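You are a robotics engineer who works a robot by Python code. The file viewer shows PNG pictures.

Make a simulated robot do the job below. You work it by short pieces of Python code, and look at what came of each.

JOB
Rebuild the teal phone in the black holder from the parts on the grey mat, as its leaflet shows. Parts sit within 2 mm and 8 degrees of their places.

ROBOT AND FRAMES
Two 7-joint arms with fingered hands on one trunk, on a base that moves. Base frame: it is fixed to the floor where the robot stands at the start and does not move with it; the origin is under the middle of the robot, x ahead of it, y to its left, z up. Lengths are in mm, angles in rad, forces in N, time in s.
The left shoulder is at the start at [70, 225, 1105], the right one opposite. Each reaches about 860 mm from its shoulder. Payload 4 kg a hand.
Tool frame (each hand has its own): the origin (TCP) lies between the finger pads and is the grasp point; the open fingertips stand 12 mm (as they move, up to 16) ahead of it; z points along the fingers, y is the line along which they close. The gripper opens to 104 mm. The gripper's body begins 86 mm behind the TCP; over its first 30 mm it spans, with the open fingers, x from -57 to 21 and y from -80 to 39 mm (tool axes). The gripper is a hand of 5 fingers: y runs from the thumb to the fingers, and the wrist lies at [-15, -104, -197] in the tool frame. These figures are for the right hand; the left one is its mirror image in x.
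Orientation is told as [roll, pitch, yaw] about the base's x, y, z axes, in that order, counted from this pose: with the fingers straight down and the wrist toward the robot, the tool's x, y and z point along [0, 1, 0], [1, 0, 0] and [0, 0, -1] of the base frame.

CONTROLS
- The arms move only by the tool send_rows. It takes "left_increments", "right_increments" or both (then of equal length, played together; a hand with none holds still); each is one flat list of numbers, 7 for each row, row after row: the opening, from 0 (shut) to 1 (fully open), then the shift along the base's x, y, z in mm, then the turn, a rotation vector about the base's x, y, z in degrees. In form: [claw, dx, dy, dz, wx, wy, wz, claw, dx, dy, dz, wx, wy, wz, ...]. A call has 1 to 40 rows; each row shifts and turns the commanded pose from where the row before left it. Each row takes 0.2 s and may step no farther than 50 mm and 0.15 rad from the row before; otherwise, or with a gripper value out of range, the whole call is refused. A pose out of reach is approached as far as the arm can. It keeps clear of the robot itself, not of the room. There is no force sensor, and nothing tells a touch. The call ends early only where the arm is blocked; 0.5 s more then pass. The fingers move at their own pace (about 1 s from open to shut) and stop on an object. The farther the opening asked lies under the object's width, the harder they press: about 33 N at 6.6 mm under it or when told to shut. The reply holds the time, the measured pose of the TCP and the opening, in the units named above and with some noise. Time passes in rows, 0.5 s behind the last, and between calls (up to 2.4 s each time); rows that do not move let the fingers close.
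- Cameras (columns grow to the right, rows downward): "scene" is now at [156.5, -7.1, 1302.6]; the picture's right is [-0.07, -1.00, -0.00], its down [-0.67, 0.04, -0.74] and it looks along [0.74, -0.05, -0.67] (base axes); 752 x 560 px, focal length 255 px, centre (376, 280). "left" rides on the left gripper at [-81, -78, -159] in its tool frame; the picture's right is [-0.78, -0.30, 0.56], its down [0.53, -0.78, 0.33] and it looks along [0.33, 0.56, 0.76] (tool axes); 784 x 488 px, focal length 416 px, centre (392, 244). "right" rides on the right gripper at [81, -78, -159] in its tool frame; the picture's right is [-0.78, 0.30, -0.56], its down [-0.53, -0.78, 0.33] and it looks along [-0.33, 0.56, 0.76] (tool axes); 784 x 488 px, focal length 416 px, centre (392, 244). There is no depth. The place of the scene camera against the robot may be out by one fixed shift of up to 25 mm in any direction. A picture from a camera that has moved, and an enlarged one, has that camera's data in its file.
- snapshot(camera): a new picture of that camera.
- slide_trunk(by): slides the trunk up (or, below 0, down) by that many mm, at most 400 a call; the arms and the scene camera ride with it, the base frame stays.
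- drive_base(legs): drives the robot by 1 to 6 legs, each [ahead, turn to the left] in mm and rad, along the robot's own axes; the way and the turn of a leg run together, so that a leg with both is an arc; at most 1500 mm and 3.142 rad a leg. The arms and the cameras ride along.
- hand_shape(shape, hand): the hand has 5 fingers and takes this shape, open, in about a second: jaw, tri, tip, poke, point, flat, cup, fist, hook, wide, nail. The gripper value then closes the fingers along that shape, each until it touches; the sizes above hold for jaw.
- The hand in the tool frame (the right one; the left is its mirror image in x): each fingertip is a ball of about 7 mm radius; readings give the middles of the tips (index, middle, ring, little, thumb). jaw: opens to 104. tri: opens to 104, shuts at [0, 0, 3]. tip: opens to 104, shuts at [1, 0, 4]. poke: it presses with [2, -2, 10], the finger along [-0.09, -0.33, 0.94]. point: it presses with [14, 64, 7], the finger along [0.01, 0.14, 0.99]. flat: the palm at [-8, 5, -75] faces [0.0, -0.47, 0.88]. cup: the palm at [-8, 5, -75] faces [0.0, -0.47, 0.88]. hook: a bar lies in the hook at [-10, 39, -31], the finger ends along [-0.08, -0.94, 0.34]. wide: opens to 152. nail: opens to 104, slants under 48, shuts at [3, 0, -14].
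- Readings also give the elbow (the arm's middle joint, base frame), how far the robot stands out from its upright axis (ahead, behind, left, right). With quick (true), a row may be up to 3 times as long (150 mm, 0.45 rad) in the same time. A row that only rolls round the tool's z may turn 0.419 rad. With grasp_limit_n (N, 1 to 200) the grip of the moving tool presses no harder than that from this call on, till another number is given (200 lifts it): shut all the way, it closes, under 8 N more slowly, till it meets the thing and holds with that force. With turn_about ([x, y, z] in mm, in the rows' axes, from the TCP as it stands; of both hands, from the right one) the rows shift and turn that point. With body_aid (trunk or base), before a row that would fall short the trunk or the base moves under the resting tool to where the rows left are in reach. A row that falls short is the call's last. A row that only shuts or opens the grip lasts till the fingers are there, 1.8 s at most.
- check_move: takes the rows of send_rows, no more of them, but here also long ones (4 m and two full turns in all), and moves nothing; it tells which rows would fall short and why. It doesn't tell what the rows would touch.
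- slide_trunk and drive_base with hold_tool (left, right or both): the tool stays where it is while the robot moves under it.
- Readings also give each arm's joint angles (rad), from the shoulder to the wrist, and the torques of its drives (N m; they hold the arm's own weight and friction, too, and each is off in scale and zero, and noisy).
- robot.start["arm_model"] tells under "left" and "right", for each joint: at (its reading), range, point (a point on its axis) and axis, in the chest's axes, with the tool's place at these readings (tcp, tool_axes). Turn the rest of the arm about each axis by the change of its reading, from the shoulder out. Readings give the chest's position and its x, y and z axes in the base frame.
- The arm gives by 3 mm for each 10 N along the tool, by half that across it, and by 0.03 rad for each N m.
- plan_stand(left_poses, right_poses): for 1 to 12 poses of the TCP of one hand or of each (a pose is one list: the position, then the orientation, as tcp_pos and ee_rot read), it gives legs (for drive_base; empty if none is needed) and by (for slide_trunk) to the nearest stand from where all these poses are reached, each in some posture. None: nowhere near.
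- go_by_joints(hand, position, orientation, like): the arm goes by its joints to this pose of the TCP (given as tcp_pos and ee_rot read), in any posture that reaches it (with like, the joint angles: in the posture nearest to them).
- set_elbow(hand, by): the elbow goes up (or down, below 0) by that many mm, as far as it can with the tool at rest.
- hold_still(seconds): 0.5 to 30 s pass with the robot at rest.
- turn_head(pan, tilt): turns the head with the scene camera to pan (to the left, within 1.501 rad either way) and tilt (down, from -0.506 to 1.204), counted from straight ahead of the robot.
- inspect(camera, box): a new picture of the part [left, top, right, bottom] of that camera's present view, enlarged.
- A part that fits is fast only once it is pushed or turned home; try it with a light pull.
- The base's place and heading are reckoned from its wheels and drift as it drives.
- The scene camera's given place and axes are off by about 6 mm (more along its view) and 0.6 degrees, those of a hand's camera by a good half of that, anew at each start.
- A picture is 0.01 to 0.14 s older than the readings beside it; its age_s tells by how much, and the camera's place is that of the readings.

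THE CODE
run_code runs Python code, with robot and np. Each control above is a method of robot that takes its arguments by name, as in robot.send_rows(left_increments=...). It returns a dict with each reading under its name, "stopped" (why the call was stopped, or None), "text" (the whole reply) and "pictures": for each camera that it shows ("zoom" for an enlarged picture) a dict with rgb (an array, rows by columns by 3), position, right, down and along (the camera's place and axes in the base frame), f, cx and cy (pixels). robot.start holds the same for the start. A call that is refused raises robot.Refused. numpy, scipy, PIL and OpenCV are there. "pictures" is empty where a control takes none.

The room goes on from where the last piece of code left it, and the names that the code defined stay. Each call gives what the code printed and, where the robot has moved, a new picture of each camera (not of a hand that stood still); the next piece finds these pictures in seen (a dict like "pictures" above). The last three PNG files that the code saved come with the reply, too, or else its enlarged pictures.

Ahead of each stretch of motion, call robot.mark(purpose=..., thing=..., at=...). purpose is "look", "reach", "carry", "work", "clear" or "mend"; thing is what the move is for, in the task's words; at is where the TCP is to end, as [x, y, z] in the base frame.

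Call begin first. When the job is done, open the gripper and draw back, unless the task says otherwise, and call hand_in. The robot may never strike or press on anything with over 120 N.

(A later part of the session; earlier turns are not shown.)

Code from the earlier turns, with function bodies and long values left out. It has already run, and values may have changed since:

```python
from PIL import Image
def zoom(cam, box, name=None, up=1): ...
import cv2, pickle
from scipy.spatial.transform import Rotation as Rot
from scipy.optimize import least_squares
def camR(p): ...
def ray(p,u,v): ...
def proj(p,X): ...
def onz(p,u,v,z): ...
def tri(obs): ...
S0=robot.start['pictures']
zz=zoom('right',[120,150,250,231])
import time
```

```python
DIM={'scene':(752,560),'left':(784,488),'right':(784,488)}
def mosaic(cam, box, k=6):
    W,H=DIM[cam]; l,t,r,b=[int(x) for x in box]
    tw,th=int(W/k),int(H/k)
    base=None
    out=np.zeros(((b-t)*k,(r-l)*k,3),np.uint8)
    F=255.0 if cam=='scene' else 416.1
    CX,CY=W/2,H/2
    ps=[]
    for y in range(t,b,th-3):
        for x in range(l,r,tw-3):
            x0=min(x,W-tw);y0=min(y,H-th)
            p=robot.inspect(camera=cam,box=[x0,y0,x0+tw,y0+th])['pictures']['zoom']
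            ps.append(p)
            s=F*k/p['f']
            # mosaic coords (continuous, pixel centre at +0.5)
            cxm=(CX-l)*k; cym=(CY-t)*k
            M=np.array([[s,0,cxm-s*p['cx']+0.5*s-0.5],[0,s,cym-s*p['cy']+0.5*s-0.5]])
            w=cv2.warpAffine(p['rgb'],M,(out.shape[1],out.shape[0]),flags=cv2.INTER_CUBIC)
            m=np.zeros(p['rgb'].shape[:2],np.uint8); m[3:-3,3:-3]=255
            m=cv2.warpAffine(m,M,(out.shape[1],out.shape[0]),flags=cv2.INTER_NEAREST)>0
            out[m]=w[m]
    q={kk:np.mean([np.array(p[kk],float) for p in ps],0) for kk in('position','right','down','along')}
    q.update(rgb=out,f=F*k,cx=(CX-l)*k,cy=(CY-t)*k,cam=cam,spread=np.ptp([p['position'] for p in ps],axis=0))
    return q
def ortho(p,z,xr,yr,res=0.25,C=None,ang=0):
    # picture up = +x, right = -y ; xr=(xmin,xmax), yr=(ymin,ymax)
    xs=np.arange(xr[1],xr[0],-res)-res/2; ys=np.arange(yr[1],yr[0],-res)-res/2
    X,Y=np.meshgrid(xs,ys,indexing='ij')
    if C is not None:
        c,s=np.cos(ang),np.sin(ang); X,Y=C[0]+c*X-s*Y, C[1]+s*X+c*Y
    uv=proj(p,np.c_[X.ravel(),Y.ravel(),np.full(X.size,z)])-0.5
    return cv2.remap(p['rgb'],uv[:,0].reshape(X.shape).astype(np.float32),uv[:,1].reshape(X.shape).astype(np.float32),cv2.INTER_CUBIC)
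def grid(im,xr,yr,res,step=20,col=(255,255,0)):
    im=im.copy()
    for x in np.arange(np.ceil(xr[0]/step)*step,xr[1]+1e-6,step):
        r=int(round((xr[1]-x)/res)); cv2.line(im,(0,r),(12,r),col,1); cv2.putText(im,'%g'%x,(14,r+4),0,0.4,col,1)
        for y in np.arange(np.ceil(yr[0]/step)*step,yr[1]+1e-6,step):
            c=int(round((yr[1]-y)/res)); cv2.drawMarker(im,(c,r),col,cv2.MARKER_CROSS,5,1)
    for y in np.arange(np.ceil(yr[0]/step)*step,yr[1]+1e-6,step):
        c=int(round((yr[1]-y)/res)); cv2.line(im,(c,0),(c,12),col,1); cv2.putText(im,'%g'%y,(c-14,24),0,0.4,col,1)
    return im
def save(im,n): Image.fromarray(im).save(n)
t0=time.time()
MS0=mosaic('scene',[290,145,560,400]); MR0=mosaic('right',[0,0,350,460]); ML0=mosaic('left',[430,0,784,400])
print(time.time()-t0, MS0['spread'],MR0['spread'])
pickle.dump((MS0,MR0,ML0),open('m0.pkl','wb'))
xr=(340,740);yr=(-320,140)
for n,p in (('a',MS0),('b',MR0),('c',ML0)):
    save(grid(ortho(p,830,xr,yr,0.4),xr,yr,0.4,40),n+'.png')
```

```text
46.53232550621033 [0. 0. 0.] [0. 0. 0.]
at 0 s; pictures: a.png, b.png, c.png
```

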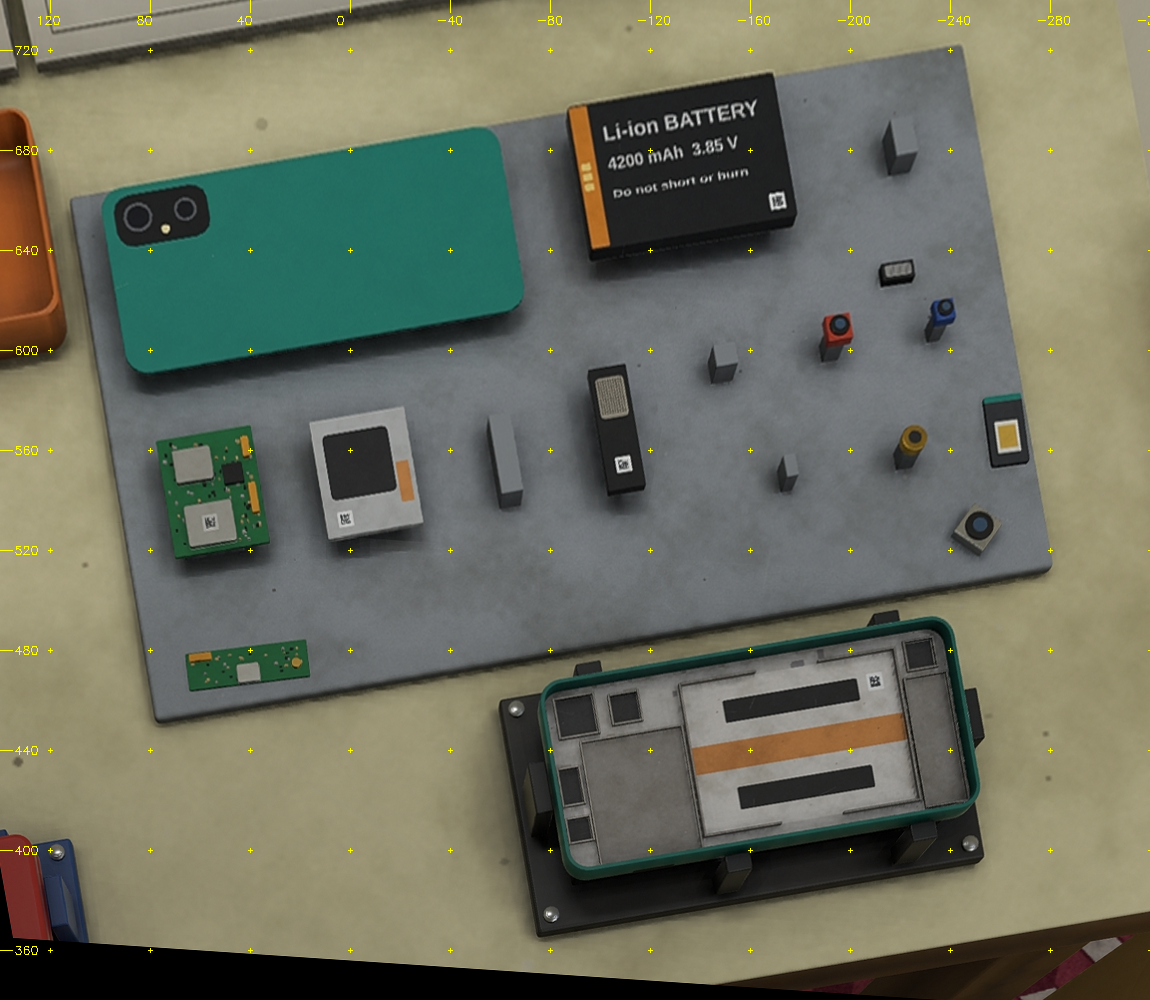

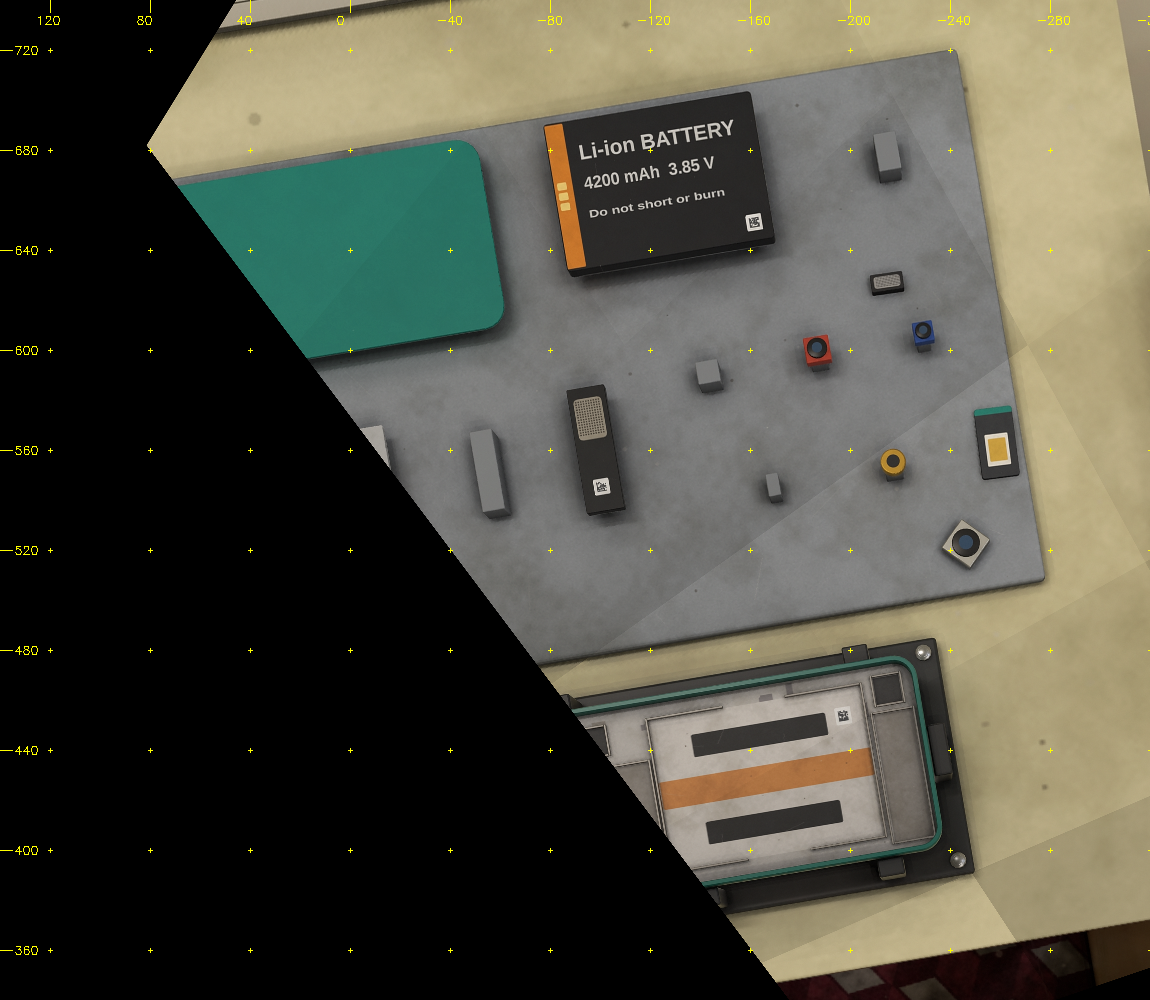

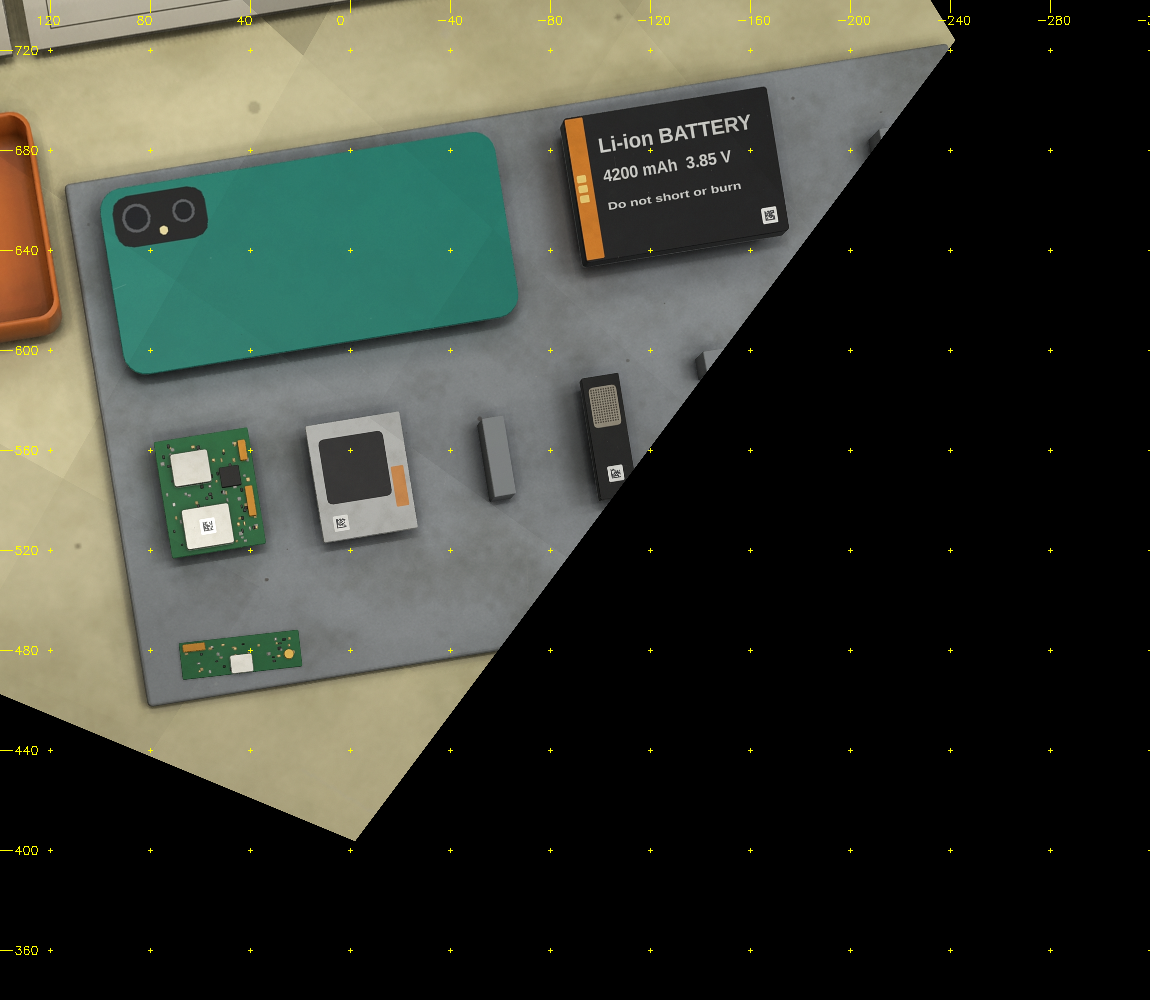

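```python
robot.mark(purpose="reach", thing="gold vibration motor (step 2)", at=[549,-217,850])
r=robot.hand_shape(shape='nail',hand='right')
print(r['text'])
LAST=r
```

```text
time_s: 0.9
left_tcp_pos: [487.8, 146.7, 1141.8]
left_ee_rot: [0.0, 0.0, 0.001]
left_finger_gap: 103.5
left_shape: jaw
left_fingertips: [[-6.2, 57.6, 2.9], [10.9, 59.4, 4.2], [28.0, 59.7, -0.5], [43.7, 57.1, -19.0], [-0.4, -59.3, 1.8]]
left_joint angles: [1.749, 0.656, -0.988, 1.937, 1.311, -1.953, 1.122]
left_joint torques: [13.57, -0.41, 5.9, -1.57, -0.59, 0.52, 0.03]
left_elbow: [335.5, 414.1, 1162.1]
right_tcp_pos: [432.5, -318.7, 1160.7]
right_ee_rot: [-0.001, -0.002, 0.0]
right_finger_gap: 103.0
right_shape: nail
right_fingertips: [[1.1, 57.7, 3.2], [-9.3, -3.8, -41.5], [-24.1, -8.3, -49.7], [-36.6, -8.2, -54.8], [0.1, -59.4, 1.8]]
right_joint angles: [1.585, 1.093, -0.632, 2.009, -1.682, 2.011, -2.382]
right_joint torques: [11.16, -0.79, 3.94, -0.69, -0.64, -0.74, -0.19]
right_elbow: [232.2, -513.6, 1125.4]
trunk travel left (down, up): [-600.0, 340.0]
robot x, y, heading: [-2.8, -1.6, 0.002]
stands out: [564.0, 270.0, 489.0, 592.0]
chest position: [-0.3, 0.1, 1106.5]
chest axes: [[1.0, 0.0, -0.0001], [0.0, 1.0, 0.0001], [0.0001, -0.0001, 1.0]]
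head pan, tilt: [-0.066, 0.733]
at 1 s; pictures: scene
```

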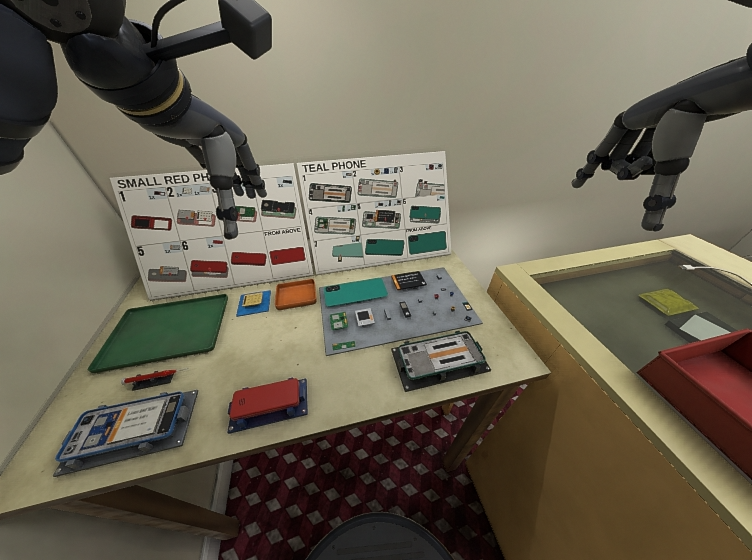

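```python
p=zoom('scene',[555,120,705,240],'a.png',1.5)
r=robot.snapshot(camera='right'); save(r['pictures']['right']['rgb'],'b.png')
p=zoom('right',[360,160,500,260],'c.png',1.5)
```

```text
at 1 s; pictures: a.png, b.png, c.png
```

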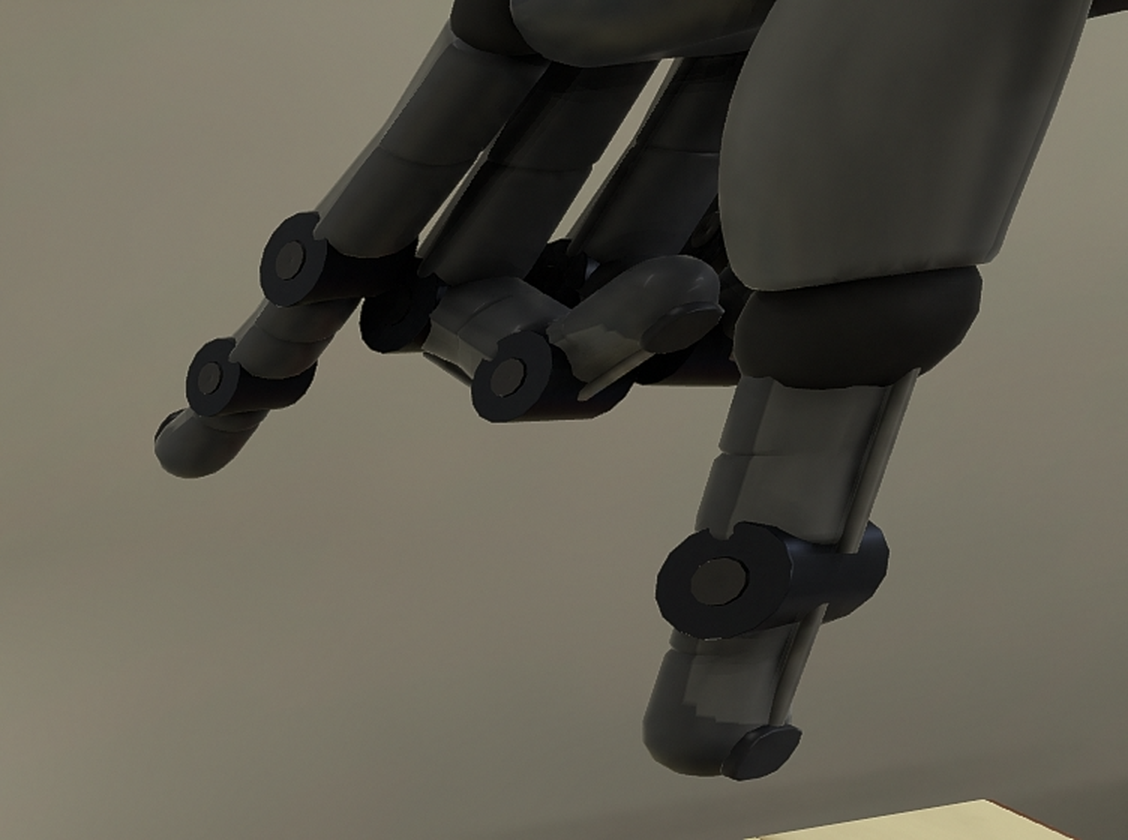

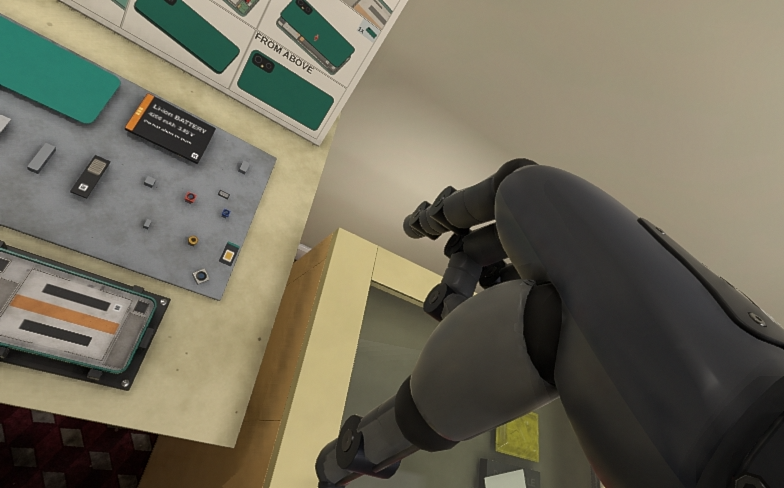

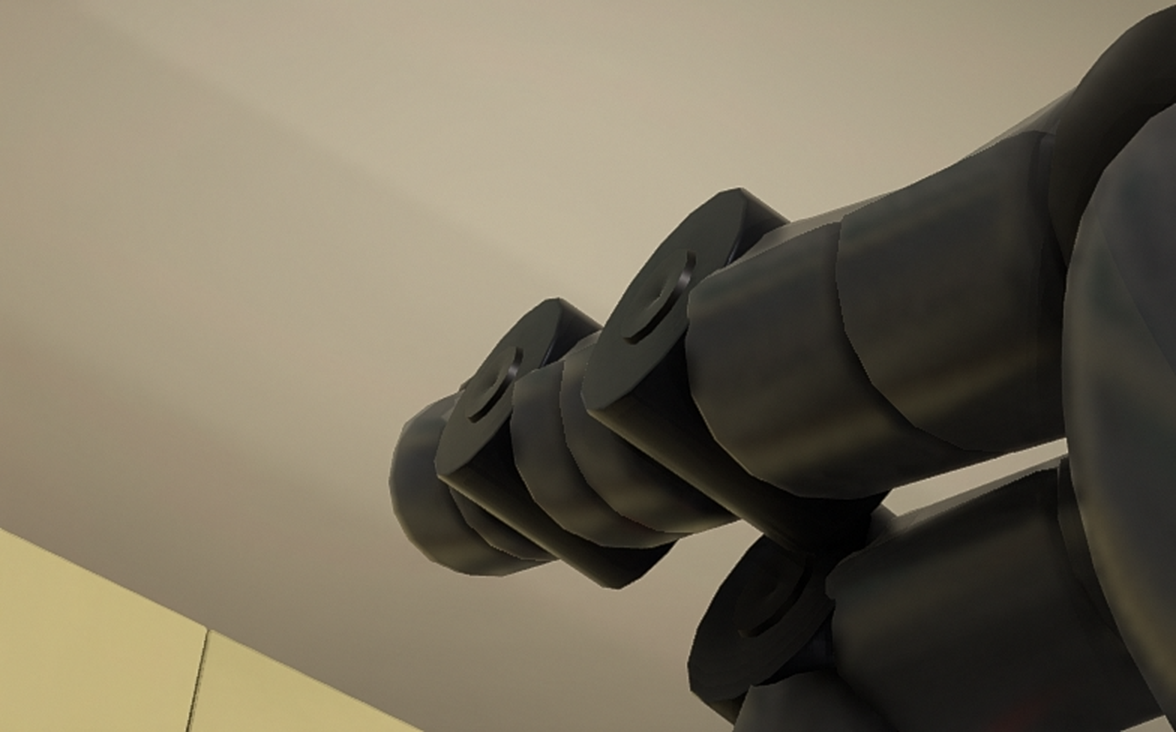

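```python
def gray(im): return cv2.cvtColor(im,cv2.COLOR_RGB2GRAY).astype(np.float32)
def hp(g,s=12): return cv2.GaussianBlur(g,(0,0),0.8)-cv2.GaussianBlur(g,(0,0),s)
def match(pa,pb,X,half=6,search=12,res=0.15,Xb=None):
    """patch round X (3D, on a level plane) in pa, found again in pb; returns pixel in pa, pixel in pb, score"""
    if Xb is None: Xb=X
    n=int(round(half/res)); m=int(round((half+search)/res))
    A=ortho(pa,X[2],(-n*res,n*res),(-n*res,n*res),res,C=X); B=ortho(pb,X[2],(-m*res,m*res),(-m*res,m*res),res,C=Xb)
    if (A.sum(2)==0).mean()>0.01: return None
    A=cv2.GaussianBlur(A.astype(np.float32),(0,0),1.0);B=cv2.GaussianBlur(B.astype(np.float32),(0,0),1.0)
    c=cv2.matchTemplate(B,A,cv2.TM_CCOEFF_NORMED)
    i,j=np.unravel_index(np.argmax(c),c.shape)
    if not(0<i<c.shape[0]-1 and 0<j<c.shape[1]-1): return None
    di=0.5*(c[i-1,j]-c[i+1,j])/(c[i-1,j]-2*c[i,j]+c[i+1,j]); dj=0.5*(c[i,j-1]-c[i,j+1])/(c[i,j-1]-2*c[i,j]+c[i,j+1])
    Y=np.array([Xb[0]-(i+di-(B.shape[0]-A.shape[0])/2)*res, Xb[1]-(j+dj-(B.shape[1]-A.shape[1])/2)*res, X[2]])
    return proj(pa,X)[0],proj(pb,Y)[0],float(c[i,j])
def fromO(px,py,z=830): # pixel of the scene top view a.png -> pixel in MS0
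    return proj(MS0,[740-py*0.4,140-px*0.4,z])[0]
# name: (px,py in scene top view), guessed z, half size
FE={'spot1':((262,124),826,5),'spot2':((628,29),826,5),'spot3':((805,100),828,4),'spot4':((638,365),828,4),'spot5':((274,590),828,4),'spot6':((704,579),828,4),
'spot7':((85,565),826,4),'spot8':((1046,734),826,5),'spot9':((1048,778),826,5),'spot10':((504,861),826,5),'spot11':((18,762),826,5),
'sim':((1008,437),829,7),'subU':((248,672),830,5),'subL':((200,657),830,5),'subR':((296,662),830,5),'mbQR':((210,522),840,6),'shQR':((345,519),838,4),'shO':((405,480),838,9),
'spQR':((624,464),840,4),'spG':((611,396),840,8),'batQR':((778,201),842,4),'batC':((587,178),842,7),'batT':((690,120),842,8),'covL':((138,216),838,7),'covR':((185,209),838,6),
'silver':((979,524),833,4),'red':((840,324),840,4),'blue':((945,307),840,3),'gold':((914,437),840,4),'ear':((897,271),832,5),
'phQR':((875,681),850,4),'phA':((725,712),850,6),'phB':((858,688),850,5),'phC':((740,798),850,6),'phD':((873,775),850,6),'phM':((919,654),850,7),'phO1':((695,761),850,7),'phO2':((902,727),850,7),
'phP1':((576,716),850,9),'phP2':((625,707),850,8),'phP3':((571,786),850,8),'phP4':((580,829),850,6)}
OBS={}
for k,((px,py),z,h) in FE.items():
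    uv=fromO(px,py); X=onz(MS0,*uv,z); OBS[k]={'S0':uv}
    s=k
    for n,p in(('R0',MR0),('L0',ML0)):
        m=match(MS0,p,X,h,12)
        if m and m[2]>0.75:
            OBS[k][n]=m[1]; T,e=tri([(MS0,*uv),(p,*m[1])]); s+=' | %s %.2f %s %s'%(n,m[2],T,e[0])
    print(s)
```

```text
spot1 | R0 0.99 [689.82  35.74 831.97] 1.27 | L0 0.99 [705.94  36.93 816.01] 0.52
spot2 | R0 0.97 [ 728.76 -110.74  830.58] 0.82 | L0 0.93 [ 742.29 -112.69  817.67] 1.28
spot3 | R0 0.91 [ 693.57 -179.66  835.96] 0.34 | L0 0.90 [ 706.31 -182.64  823.13] 1.89
spot4 | R0 0.94 [ 587.11 -113.49  837.46] 0.01 | L0 0.88 [ 599.8  -115.19  822.54] 1.76
spot5 | L0 0.96 [510.5   31.96 820.75] 0.87
spot6
spot7 | L0 0.99 [525.43 110.05 814.76] 0.42
spot8 | R0 0.99 [ 442.79 -276.12  834.83] 0.81
spot9 | R0 0.99 [ 425.2  -276.79  835.1 ] 0.84
spot10
spot11
sim | R0 0.99 [ 556.45 -258.32  839.51] 0.56
subU | L0 0.95 [476.13  42.38 822.2 ] 0.83
subL | L0 0.91 [482.55  61.82 821.82] 0.69
subR | L0 0.93 [480.16  23.   822.16] 0.97
mbQR | L0 0.92 [529.29  56.33 832.14] 0.65
shQR | L0 0.91 [530.77   2.98 831.51] 1.06
shO | L0 0.99 [545.89 -20.82 831.89] 1.19
spQR | R0 0.97 [ 538.46 -105.71  848.59] 0.28 | L0 0.97 [ 550.5  -107.08  833.38] 1.84
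spG | R0 0.88 [ 565.15 -100.75  848.1 ] 0.16 | L0 0.94 [ 577.29 -102.    833.66] 1.7
batQR | R0 0.94 [ 639.68 -164.67  848.75] 0.04 | L0 0.95 [ 651.85 -167.2   835.86] 1.96
batC | R0 0.96 [649.05 -91.16 848.65] 0.39 | L0 0.99 [661.73 -92.41 835.62] 1.41
batT | R0 0.96 [ 671.74 -130.91  848.21] 0.3 | L0 0.96 [ 683.95 -132.82  836.02] 1.57
covL | L0 0.98 [653.33  85.13 830.13] 0.38
covR | L0 0.98 [655.65  66.33 830.54] 0.44
silver
red | R0 0.81 [ 591.94 -188.57  848.91] 0.28
blue
gold | R0 0.88 [ 548.59 -217.26  848.6 ] 0.53
ear | R0 0.93 [ 621.8  -214.57  839.58] 0.15
phQR | R0 0.97 [ 448.98 -198.83  857.15] 0.86
phA | R0 1.00 [ 437.29 -142.27  857.14] 0.85
phB | R0 1.00 [ 446.37 -192.47  857.07] 0.89
phC | R0 1.00 [ 404.58 -147.9   857.52] 0.98
phD | R0 1.00 [ 413.22 -198.02  857.54] 1.02
phM | R0 0.89 [ 458.51 -214.98  858.1 ] 0.87
phO1 | R0 0.84 [ 419.11 -131.27  856.42] 1.02
phO2 | R0 0.91 [ 430.96 -208.35  858.46] 0.72
phP1
phP2
phP3
phP4
at 1 s; pictures: none, as the robot has not moved
```

```python
C=np.array([425.0,-170.5]); ang=np.radians(9.8)
xr=(-55,55);yr=(-95,95)
save(grid(ortho(MS0,857.3,xr,yr,0.15,C=C,ang=ang),xr,yr,0.15,10),'a.png')
save(grid(ortho(MR0,857.3,xr,yr,0.15,C=C,ang=ang),xr,yr,0.15,10),'b.png')
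p=zoom('scene',[398,366,448,392],'c.png',1.5)
```

```text
at 1 s; pictures: a.png, b.png, c.png
```

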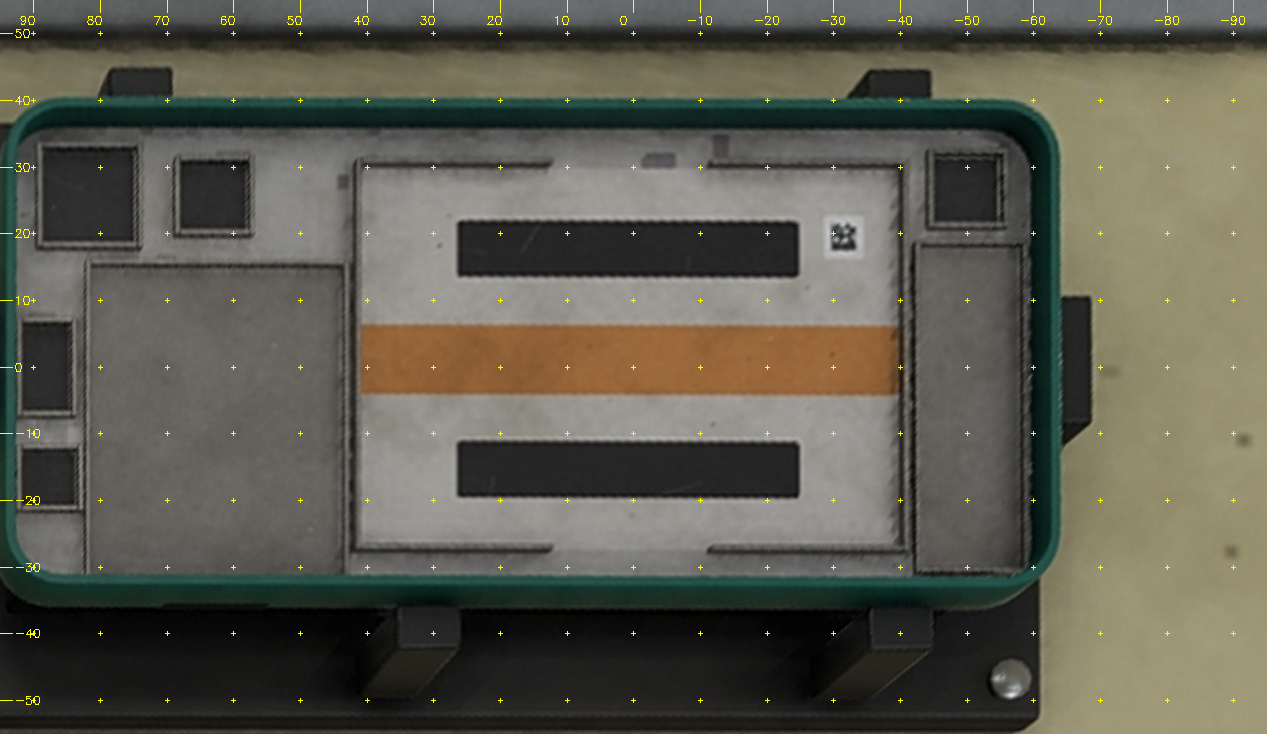

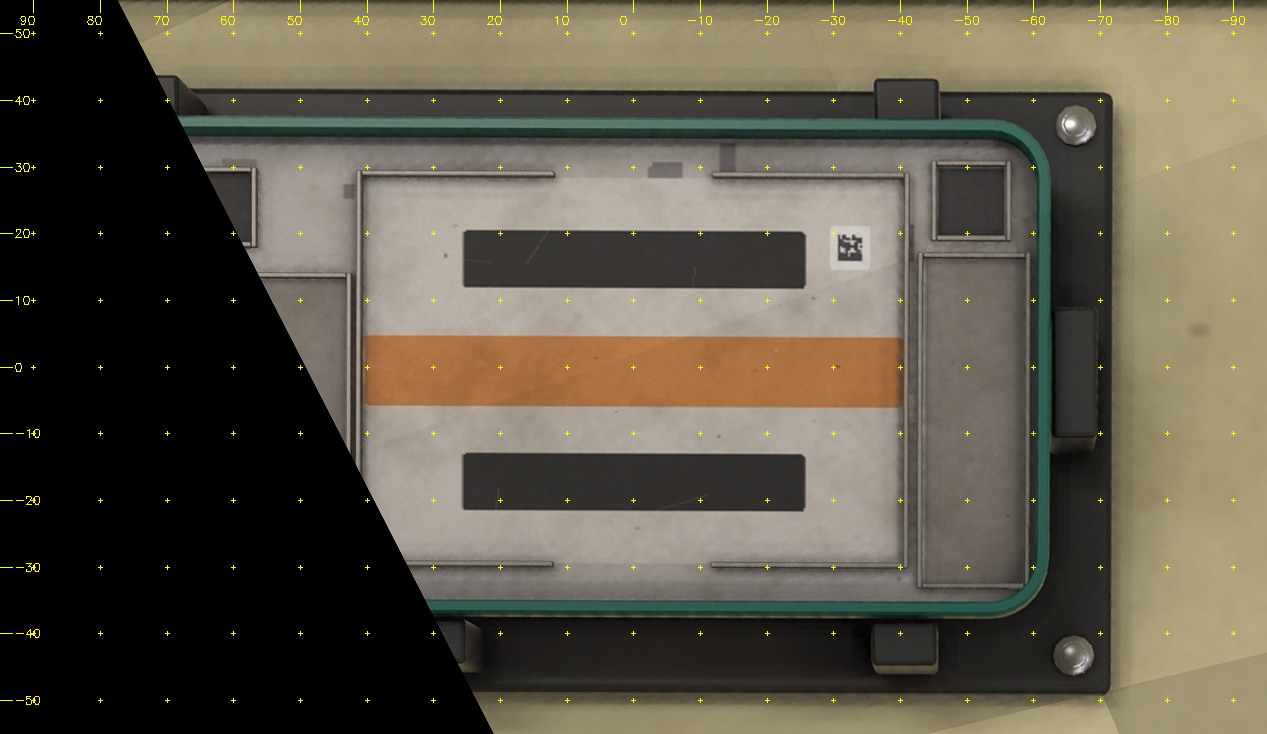

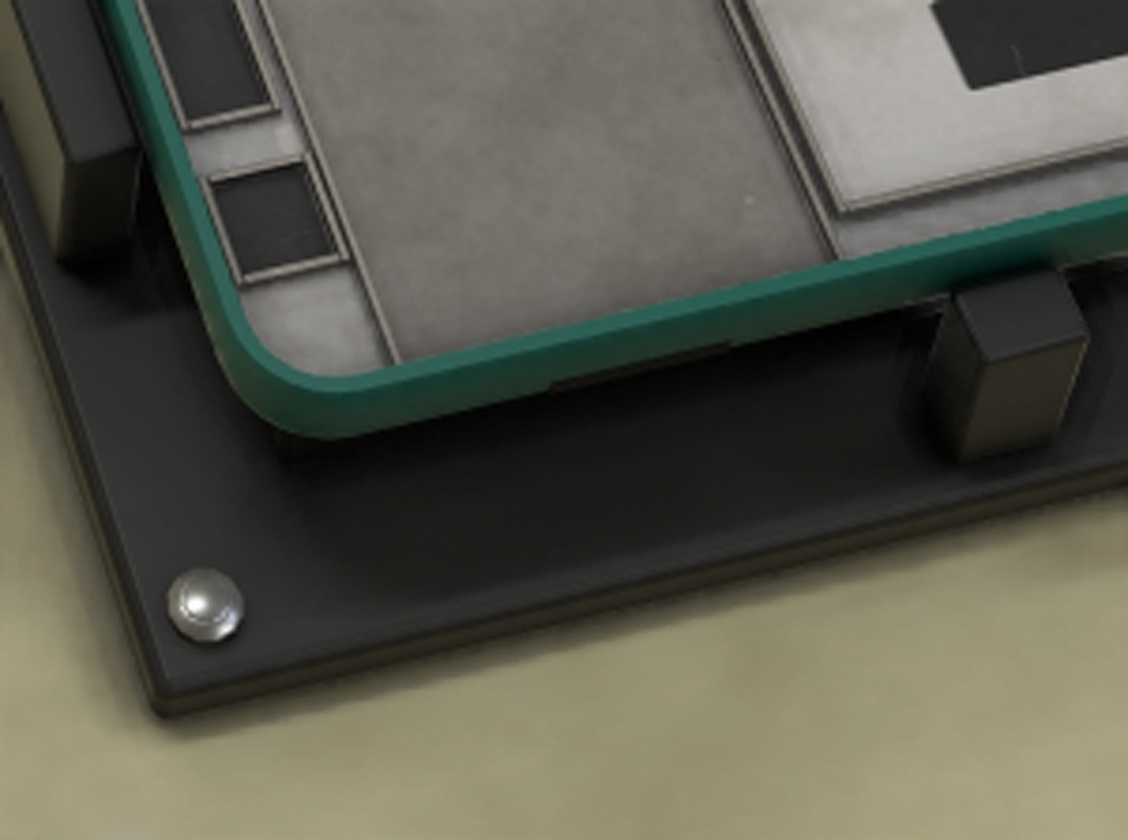

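```python
R0=np.array([[0,1,0],[1,0,0],[0,0,-1.0]]).T
def Rrpy(e): return Rot.from_euler('xyz',e).as_matrix()@R0
def Ryaw(y,roll=0,pitch=0): return Rrpy(np.radians([roll,pitch,y]))
CMD={'p':np.array([432.6,-318.7,1160.7]),'R':Rrpy([-0.001,-0.002,0.0]),'g':1.0}
def rotv(Ra,Rb): return Rot.from_matrix(Rb@Ra.T).as_rotvec()
def mkrows(poses,start=None):
    s=start or CMD; p,R=s['p'],s['R']; rows=[]
    for (q,Q,g) in poses:
        rows+= [float(np.clip(g,0,1))]+[float(x) for x in (np.array(q)-p)]+[float(x) for x in np.degrees(rotv(R,Q))]; p,R=np.array(q,float),Q
    return rows
def path(wps,vmax=35,wmax=7.5,start=None,ease=True,nmin=1,blend=12):
    """wps: list of (p,R,g); corners are rounded; eased at both ends"""
    s=start or CMD; P=[(s['p'],s['R'],s['g'])]+[(np.array(p,float),R,g) for p,R,g in wps]
    pts=[];rv=[];gs=[];
    Rs=[]
    for a,b in zip(P[:-1],P[1:]):
        w=rotv(a[1],b[1]); n=max(2,int(max(np.linalg.norm(b[0]-a[0]),np.degrees(np.linalg.norm(w))*vmax/wmax)/0.5))
        for t in np.arange(n)/n:
            pts.append(a[0]+(b[0]-a[0])*t); Rs.append(Rot.from_rotvec(w*t).as_matrix()@a[1]); gs.append(a[2]+(b[2]-a[2])*t)
    pts.append(P[-1][0]);Rs.append(P[-1][1]);gs.append(P[-1][2]); pts=np.array(pts); N=len(pts)
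    sm=pts.copy(); k=int(blend/0.5)
    for i in range(N):
        h=min(k,i,N-1-i); sm[i]=pts[i-h:i+h+1].mean(0)
    L=(N-1)*0.5
    n=max(nmin,int(np.ceil(L/vmax*(1.35 if ease else 1))))
    t=np.arange(1,n+1)/n
    if ease:
        a=0.25; v=1/(1-a)
        t=np.where(t<a,v*t*t/(2*a),np.where(t>1-a,1-v*(1-t)**2/(2*a),v*(t-a/2)))
    out=[]
    for x in t:
        f=x*(N-1); i=min(int(f),N-2); f-=i
        out.append((sm[i]*(1-f)+sm[i+1]*f, Rot.from_rotvec(rotv(Rs[i],Rs[i+1])*f).as_matrix()@Rs[i], gs[i]*(1-f)+gs[i+1]*f))
    return out
LOG=[]
def show(r):
    e=np.degrees(r['right_ee_rot']); ft=np.array(r['right_fingertips'])
    print('t',r['time_s'],'tcp',r['right_tcp_pos'],'err',np.array(r['right_tcp_pos'])-CMD['p'],'rpy',e,'gap',r['right_finger_gap'],'tips',ft[0],ft[4],'stop',r['stopped'])
    print('   q',r['right_joint angles'],'tq',r['right_joint torques'],'elbow',r['right_elbow'],'chest',r['chest position'])
def send(poses,**kw):
    global LAST
    for i in range(0,len(poses),40):
        ch=poses[i:i+40]
        r=robot.send_rows(right_increments=mkrows(ch),**kw)
        CMD.update(p=np.array(ch[-1][0],float),R=ch[-1][1],g=ch[-1][2]); LAST=r; LOG.append((dict(CMD),{k:v for k,v in r.items() if k!='pictures'}))
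        show(r)
        if r['stopped']: print(r['text']); break
    return r
def check(wps):
    r=robot.check_move(right_increments=mkrows(wps)); return r['text']
print(check([([490,-275,1010],Ryaw(55),.2),([549,-217,900],Ryaw(99),.2),([549,-217,835],Ryaw(99),.2),([458,-215,850],Ryaw(99),.2),([605,-230,835],Ryaw(9),.2),([393,-87,850],Ryaw(9),.2),([530,60,830],Ryaw(99),.2),([470,45,820],Ryaw(6),.2),([660,-130,830],Ryaw(9),.2),([635,15,830],Ryaw(9),.2),([565,-260,820],Ryaw(-83),.2),([470,-180,900],Ryaw(9),.2),([360,-115,845],Ryaw(99),.2)]))
```

```text
right hand would fall short: row 1, 2, 3, 4, 5, 7, 8, 13 (row 1: joint 7 at its end (1 is at the shoulder); short by 57.0 mm and 0.332 rad; another posture of the arm reaches the last pose; with body_aid the robot looks for a place from which the rows are in reach)
right fingertips at the last pose, as now bent (base frame): [[350.0, -57.0, 842.0], [369.0, -117.0, 887.0], [386.0, -119.0, 895.0], [398.0, -118.0, 901.0], [369.0, -173.0, 843.0]]
at 1 s; pictures: scene
```

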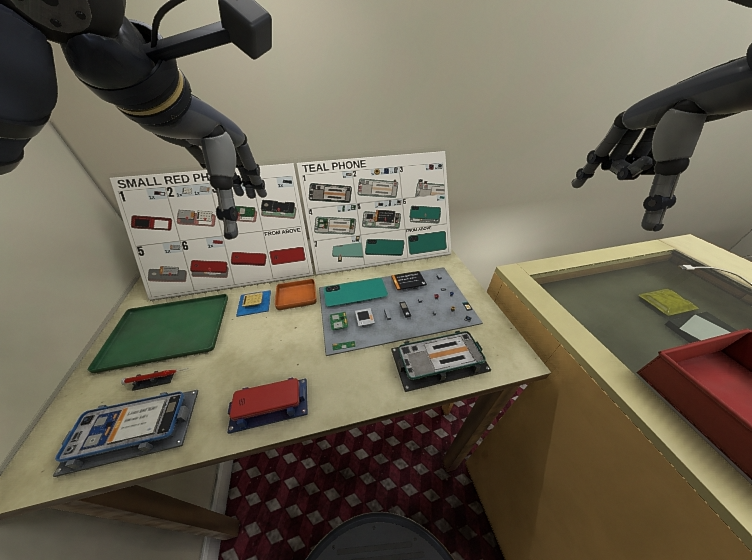

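```python
AM=robot.start['arm_model']
def fk(q,hand='right',chest=np.array([-0.2,0.1,1106.5]),full=False):
    m=AM[hand]; R=np.eye(3); t=np.zeros(3); pts=[];axs=[]
    for i in range(7):
        a=np.array(m['axis'][i]);a=a/np.linalg.norm(a);p=np.array(m['point'][i])
        pts.append(R@p+t+chest);axs.append(R@a)
        Ri=Rot.from_rotvec(a*(q[i]-m['at'][i])).as_matrix()
        t=R@(p-Ri@p)+t; R=R@Ri
    P=R@np.array(m['tcp'])+t+chest; Q=R@np.array(m['tool_axes']).T
    return (P,Q,np.array(pts),np.array(axs)) if full else (P,Q)
def ik(p,R,q0,hand='right',dz=0,w=0.02):
    rg=np.array(AM[hand]['range']); ch=np.array([-0.2,0.1,1106.5+dz]); mid=rg.mean(1); hr=(rg[:,1]-rg[:,0])/2
    def f(q):
        P,Q=fk(q,hand,ch); return np.r_[(P-p)/2,rotv(R,Q)*100,w*10*((q-mid)/hr)**3]
    s=least_squares(f,np.clip(q0,rg[:,0]+1e-3,rg[:,1]-1e-3),bounds=(rg[:,0],rg[:,1]))
    P,Q,pts,_=fk(s.x,hand,ch,True); return s.x,np.linalg.norm(P-p),np.linalg.norm(rotv(R,Q)),pts[3]
qA=np.array([1.585,1.093,-0.632,2.009,-1.682,2.009,-2.382]); qB=np.array([1.585,1.093,-0.632,2.009,1.46,-2.0,0.76])
for nm,q0 in(('A',qA),('B',qB)):
  for dz in (0,):
    for pos in ([549,-217,840],[430,-100,850],[540,50,830]):
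      q=ik(np.array(pos),Ryaw(9),q0,dz=dz)[0]; q9=q.copy()
      for y in (9,-40,-83,None,50,99,140,189):
        if y is None: q=q9; continue
        q,e,er,el=ik(np.array(pos),Ryaw(y),q,dz=dz); print(nm,dz,pos,y,q,round(e,1),round(er,3),el)
```

```text
A 0 [549, -217, 840] 9 [ 1.42  1.01 -1.61  1.98 -2.25  1.05 -2.14] 0.0 0.0 [ 260.94 -492.8  1077.23]
A 0 [549, -217, 840] -40 [ 1.7   0.72 -1.95  1.92 -2.19  1.5  -1.14] 0.0 0.0 [ 329.78 -427.14 1132.36]
A 0 [549, -217, 840] -83 [ 1.81  0.44 -2.13  1.62 -1.72  1.66 -0.56] 0.0 0.0 [ 368.61 -351.42 1168.76]
A 0 [549, -217, 840] 50 [ 2.06  0.86 -2.47  1.87 -1.57  0.35 -3.  ] 8.0 0.1 [ 275.61 -466.68 1197.98]
A 0 [549, -217, 840] 99 [ 2.04  0.79 -2.57  1.97 -2.2   0.13 -3.  ] 50.7 0.566 [ 292.1  -450.9  1199.74]
A 0 [549, -217, 840] 140 [ 1.39  0.22 -2.57  0.08 -2.86 -2.01 -2.38] 43.8 0.487 [ 385.34 -287.13 1030.98]
A 0 [549, -217, 840] 189 [ 1.44  0.24 -2.57  0.25 -2.86 -2.01 -2.95] 56.3 0.958 [ 388.16 -292.19 1049.38]
A 0 [430, -100, 850] 9 [ 1.56  0.76 -1.79  2.36 -2.4   1.38 -1.57] 0.0 0.0 [ 322.64 -437.42 1098.78]
A 0 [430, -100, 850] -40 [ 1.93  0.3  -2.13  2.18 -1.91  1.55 -0.56] 0.0 0.0 [ 372.8  -307.19 1209.47]
A 0 [430, -100, 850] -83 [ 1.93  0.16 -2.14  1.89 -1.42  1.63 -0.11] 0.0 0.0 [ 380.55 -259.63 1213.35]
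A 0 [430, -100, 850] 50 [ 1.51  0.95 -1.73  2.25 -2.07  0.87 -2.55] 0.0 0.0 [ 277.47 -481.45 1091.77]
A 0 [430, -100, 850] 99 [ 2.17  0.56 -2.57  2.21 -1.92  0.14 -3.  ] 28.4 0.285 [ 314.49 -390.73 1254.23]
A 0 [430, -100, 850] 140 [ 2.17  0.37 -2.57  2.25 -2.37  0.1  -3.  ] 71.1 0.585 [ 335.69 -333.85 1269.71]
A 0 [430, -100, 850] 189 [ 2.72 -0.4  -2.57  2.12 -2.86 -0.69 -2.83] 131.9 0.408 [ 207.98  -85.85 1372.77]
A 0 [540, 50, 830] 9 [ 1.61  0.21 -1.86  1.71 -2.25  1.2  -1.58] 0.0 0.0 [ 396.09 -276.22 1114.29]
A 0 [540, 50, 830] -40 [ 1.7  -0.08 -1.97  1.43 -1.9   1.57 -0.89] 0.0 0.0 [ 395.27 -178.56 1139.77]
A 0 [540, 50, 830] -83 [ 1.63 -0.28 -1.98  0.96 -1.58  1.83 -0.5 ] 0.0 0.0 [ 381.36 -115.22 1116.47]
A 0 [540, 50, 830] 50 [ 1.59  0.36 -1.84  1.66 -1.95  0.74 -2.51] 0.0 0.0 [ 385.38 -322.65 1108.69]
A 0 [540, 50, 830] 99 [ 1.96  0.02 -2.57  1.33 -2.86 -0.65 -1.74] 3.6 0.065 [ 381.85 -220.43 1215.13]
A 0 [540, 50, 830] 140 [ 1.83 -0.05 -2.57  1.02 -2.86 -1.16 -2.23] 19.0 0.273 [ 391.94 -196.56 1174.42]
A 0 [540, 50, 830] 189 [ 1.76 -0.15 -2.57  0.78 -2.86 -1.56 -2.72] 56.2 0.659 [ 392.07 -166.02 1149.7 ]
B 0 [549, -217, 840] 9 [ 1.15  0.99 -1.27  1.98  0.85 -1.17  0.89] 0.0 0.0 [ 252.59 -489.56 1031.  ]
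B 0 [549, -217, 840] -40 [ 1.55  0.75 -1.77  1.92  0.88 -1.6   1.93] 0.0 0.0 [ 324.84 -434.76 1098.15]
B 0 [549, -217, 840] -83 [ 1.76  0.47 -2.05  1.62  1.37 -1.72  2.57] 0.0 0.0 [ 368.07 -358.82 1154.07]
B 0 [549, -217, 840] 50 [ 1.03  0.99 -1.07  1.77  1.42 -1.03 -0.21] 0.0 0.0 [ 243.69 -490.19 1014.1 ]
B 0 [549, -217, 840] 99 [ 1.21  0.8  -1.2   1.36  1.92 -1.41 -1.27] 0.0 0.0 [ 298.94 -449.51 1027.83]
B 0 [549, -217, 840] 140 [ 1.44  0.59 -1.55  1.04  2.09 -1.74 -1.97] 0.0 0.0 [ 353.09 -390.68 1068.98]
B 0 [549, -217, 840] 189 [ 1.58  0.38 -1.87  0.96  2.01 -1.93 -2.72] 0.0 0.0 [ 383.06 -329.88 1104.93]
B 0 [430, -100, 850] 9 [ 1.41  0.77 -1.64  2.36  0.72 -1.45  1.49] 0.0 0.0 [ 316.12 -441.12 1065.  ]
B 0 [430, -100, 850] -40 [ 1.83  0.36 -2.03  2.18  1.18 -1.66  2.54] 0.0 0.0 [ 376.82 -323.69 1178.27]
B 0 [430, -100, 850] -83 [ 2.05  0.07 -2.27  1.89  1.82 -1.48  3.  ] 0.0 0.0 [ 368.63 -233.39 1247.34]
B 0 [430, -100, 850] 50 [ 1.11  0.93 -1.27  2.25  1.05 -1.09  0.44] 0.0 0.0 [ 262.62 -478.14 1017.95]
B 0 [430, -100, 850] 99 [ 1.15  0.83 -1.23  1.93  1.74 -1.2  -0.75] 0.0 0.0 [ 287.34 -456.43 1015.85]
B 0 [430, -100, 850] 140 [ 1.36  0.65 -1.46  1.67  2.04 -1.49 -1.46] 0.0 0.0 [ 338.88 -408.26 1050.66]
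B 0 [430, -100, 850] 189 [ 1.6   0.4  -1.79  1.53  2.13 -1.74 -2.19] 0.0 0.0 [ 381.69 -333.8  1110.86]
B 0 [540, 50, 830] 9 [ 1.4   0.25 -1.61  1.71  0.76 -1.37  1.4 ] 0.0 0.0 [ 389.24 -287.06 1049.55]
B 0 [540, 50, 830] -40 [ 1.61 -0.05 -1.87  1.43  1.13 -1.66  2.21] 0.0 0.0 [ 398.01 -187.77 1115.04]
B 0 [540, 50, 830] -83 [ 1.6  -0.27 -1.93  0.96  1.51 -1.86  2.64] 0.0 0.0 [ 382.57 -118.29 1109.05]
B 0 [540, 50, 830] 50 [ 1.22  0.37 -1.36  1.66  1.   -1.07  0.42] 0.0 0.0 [ 366.27 -325.94 1001.47]
B 0 [540, 50, 830] 99 [ 1.23  0.26 -1.27  1.28  1.67 -1.21 -0.84] 0.0 0.0 [ 376.87 -292.24 1004.96]
B 0 [540, 50, 830] 140 [ 1.37  0.01 -1.41  0.79  1.95 -1.61 -1.67] 0.0 0.0 [ 393.42 -206.79 1042.48]
B 0 [540, 50, 830] 189 [ 1.44 -0.4  -1.65  0.18  1.86 -2.01 -2.67] 5.6 0.03 [ 363.    -77.51 1067.66]
at 1 s; pictures: none, as the robot has not moved
```

```python
P1=np.array([485,-275,1020.]); q1,e,er,el=ik(P1,Ryaw(60),qB); print(q1,e,er,el)
for t in np.linspace(0,1,11):
    q=qA+(q1-qA)*t; P,Q,pts,_=fk(q,full=True); print(round(t,1),P,Q[:,2],'cam',P+Q@np.array([81,-78,-159]),'wrist',pts[5])
def campose(P,Q):
    return dict(position=P+Q@np.array([81,-78,-159.]),right=Q@np.array([-0.776,0.296,-0.557]),down=Q@np.array([-0.535,-0.776,0.333]),along=Q@np.array([-0.334,0.556,0.761]),f=416.1,cx=392,cy=244)
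pts=np.array([[458,-215,855],[393,-87,855],[455,-90,855],[549,-217,845],[620,-215,835],[520,-247,835],[540,50,840],[660,-130,845]])
print(proj(campose(P1,Ryaw(60)),pts)); print(proj(campose(np.array([525,-240,930.]),Ryaw(99)),pts))
```

```text
[ 1.51  1.22 -1.15  1.84  1.9  -1.33 -0.4 ] 9.261528201221987e-05 8.872291139560236e-07 [ 200.29 -528.47 1107.24]
0.0 [ 432.26 -317.98 1162.59] [-0.  0. -1.] cam [ 354.3  -237.09 1321.67] wrist [ 327.76 -333.08 1359.83]
0.1 [ 416.67 -220.55 1171.89] [-0.13  0.41 -0.9 ] cam [ 349.83 -228.2  1354.65] wrist [ 342.8  -334.5  1349.67]
0.2 [ 381.13 -145.97 1223.68] [-0.37  0.75 -0.56] cam [ 361.99 -243.78 1390.99] wrist [ 357.32 -336.5  1338.49]
0.3 [ 362.16 -116.16 1309.67] [-0.5   0.86  0.  ] cam [ 398.59 -278.99 1410.09] wrist [ 371.25 -339.07 1326.31]
0.4 [ 388.07 -134.76 1396.8 ] [-0.38  0.72  0.58] cam [ 450.68 -319.14 1393.59] wrist [ 384.51 -342.22 1313.17]
0.5 [ 461.04 -186.91 1442.84] [0.03 0.4  0.92] cam [ 496.08 -347.68 1338.67] wrist [ 397.02 -345.95 1299.12]
0.6 [ 554.19 -246.95 1419.15] [0.54 0.05 0.84] cam [ 513.04 -355.   1262.44] wrist [ 408.7  -350.26 1284.22]
0.7 [ 625.36 -290.31 1327.34] [ 0.91 -0.19  0.37] cam [ 494.17 -342.77 1193.31] wrist [ 419.49 -355.14 1268.51]
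0.8 [ 639.45 -304.37 1199.87] [ 0.93 -0.23 -0.28] cam [ 450.76 -321.86 1154.96] wrist [ 429.3  -360.59 1252.06]
0.9 [ 586.36 -293.29 1084.3 ] [ 0.58 -0.13 -0.81] cam [ 404.91 -305.43 1153.98] wrist [ 438.08 -366.57 1234.93]
1.0 [ 485. -275. 1020.] [ 0.  0. -1.] cam [ 375.85 -302.05 1179.  ] wrist [ 445.77 -373.09 1217.2 ]
[[230.33 285.8 ]
 [141.94 124.55]
 [225.36 144.66]
 [331.4  292.56]
 [389.24 293.65]
 [299.04 328.86]
 [301.43  58.67]
 [413.58 218.14]]
[[253.54 244.07]
 [289.32  69.13]
 [349.68 131.1 ]
 [357.07 340.39]
 [424.04 398.4 ]
 [292.1  354.93]
 [466.15 127.44]
 [500.74 333.76]]
at 1 s; pictures: none, as the robot has not moved
```

```python
robot.mark(purpose="reach", thing="gold vibration motor (step 2)", at=[549,-217,830])
try:
    r=robot.go_by_joints(hand='right',position=[485,-275,1020],orientation=[0,0,float(np.radians(60))],like=[float(x) for x in q1])
    CMD.update(p=P1.copy(),R=Ryaw(60)); LAST=r; print(r['text'])
except robot.Refused as e: print('refused',e)
```

```text
time_s: 6.9
left_tcp_pos: [488.1, 146.6, 1141.8]
left_ee_rot: [0.0, 0.002, 0.001]
left_finger_gap: 103.5
left_shape: jaw
left_fingertips: [[-6.2, 57.6, 2.9], [10.9, 59.4, 4.2], [28.0, 59.7, -0.5], [43.7, 57.1, -19.0], [-0.4, -59.3, 1.8]]
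left_joint angles: [1.745, 0.658, -0.99, 1.939, 1.309, -1.951, 1.124]
left_joint torques: [13.35, -0.59, 5.92, -1.29, -0.63, 0.6, 0.09]
left_elbow: [333.0, 414.2, 1162.2]
right_tcp_pos: [485.4, -274.0, 1019.7]
right_ee_rot: [0.002, 0.002, 1.048]
right_finger_gap: 103.8
right_shape: nail
right_fingertips: [[1.1, 58.3, 1.6], [-9.0, -3.1, -47.2], [-24.4, -7.4, -55.9], [-36.4, -8.5, -62.0], [0.4, -60.1, 2.7]]
right_joint angles: [1.442, 1.208, -1.061, 1.845, 1.883, -1.361, -0.387]
right_joint torques: [11.01, 1.22, 7.97, 0.24, 0.13, 0.46, -0.15]
right_elbow: [203.0, -528.0, 1099.3]
trunk travel left (down, up): [-600.0, 340.0]
robot x, y, heading: [-2.8, -1.6, 0.002]
stands out: [564.0, 270.0, 490.0, 601.0]
chest position: [0.7, 0.3, 1105.9]
chest axes: [[1.0, 0.0, -0.0002], [0.0, 1.0, 0.0002], [0.0002, -0.0002, 1.0]]
head pan, tilt: [-0.066, 0.733]
at 7 s; pictures: scene, right
```

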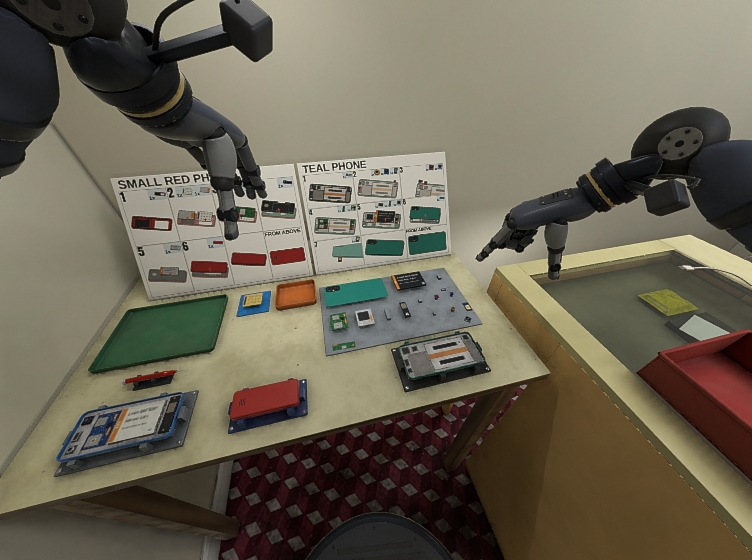

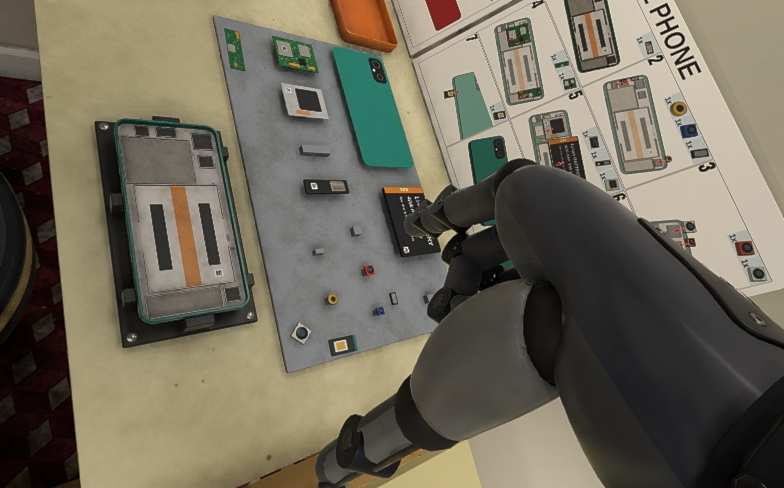

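```python
V={'S0':MS0,'R0':MR0,'L0':ML0}
MR0['rd']={k:v for k,v in robot.start.items() if k!='pictures'}
def view(name,box,cam='right',k=6):
    m=mosaic(cam,box,k); m['rd']={k:v for k,v in LAST.items() if k!='pictures'}; m['cmd']=dict(CMD); V[name]=m; return m
view('R1',[70,0,470,420])
send(path([([522,-243,925],Ryaw(99.5),20/104)]))
```

```text
t 9.1 tcp [523.5, -243.5, 923.8] err [ 1.5 -0.5 -1.2] rpy [-0.06 -0.23 99.69] gap 22.6 tips [  2.8  13.7 -15.5] [  2.2 -18.1 -16. ] stop None
   q [1.333, 0.922, -1.157, 1.48, 2.011, -1.534, -1.173] tq [16.04, 1.56, 6.33, 2.17, 0.61, 0.09, -0.07] elbow [279.0, -476.5, 1061.3] chest [0.6, -0.2, 1104.7]
at 9 s; pictures: scene, right, 094_zoom.png, 095_zoom.png, 096_zoom.png
```

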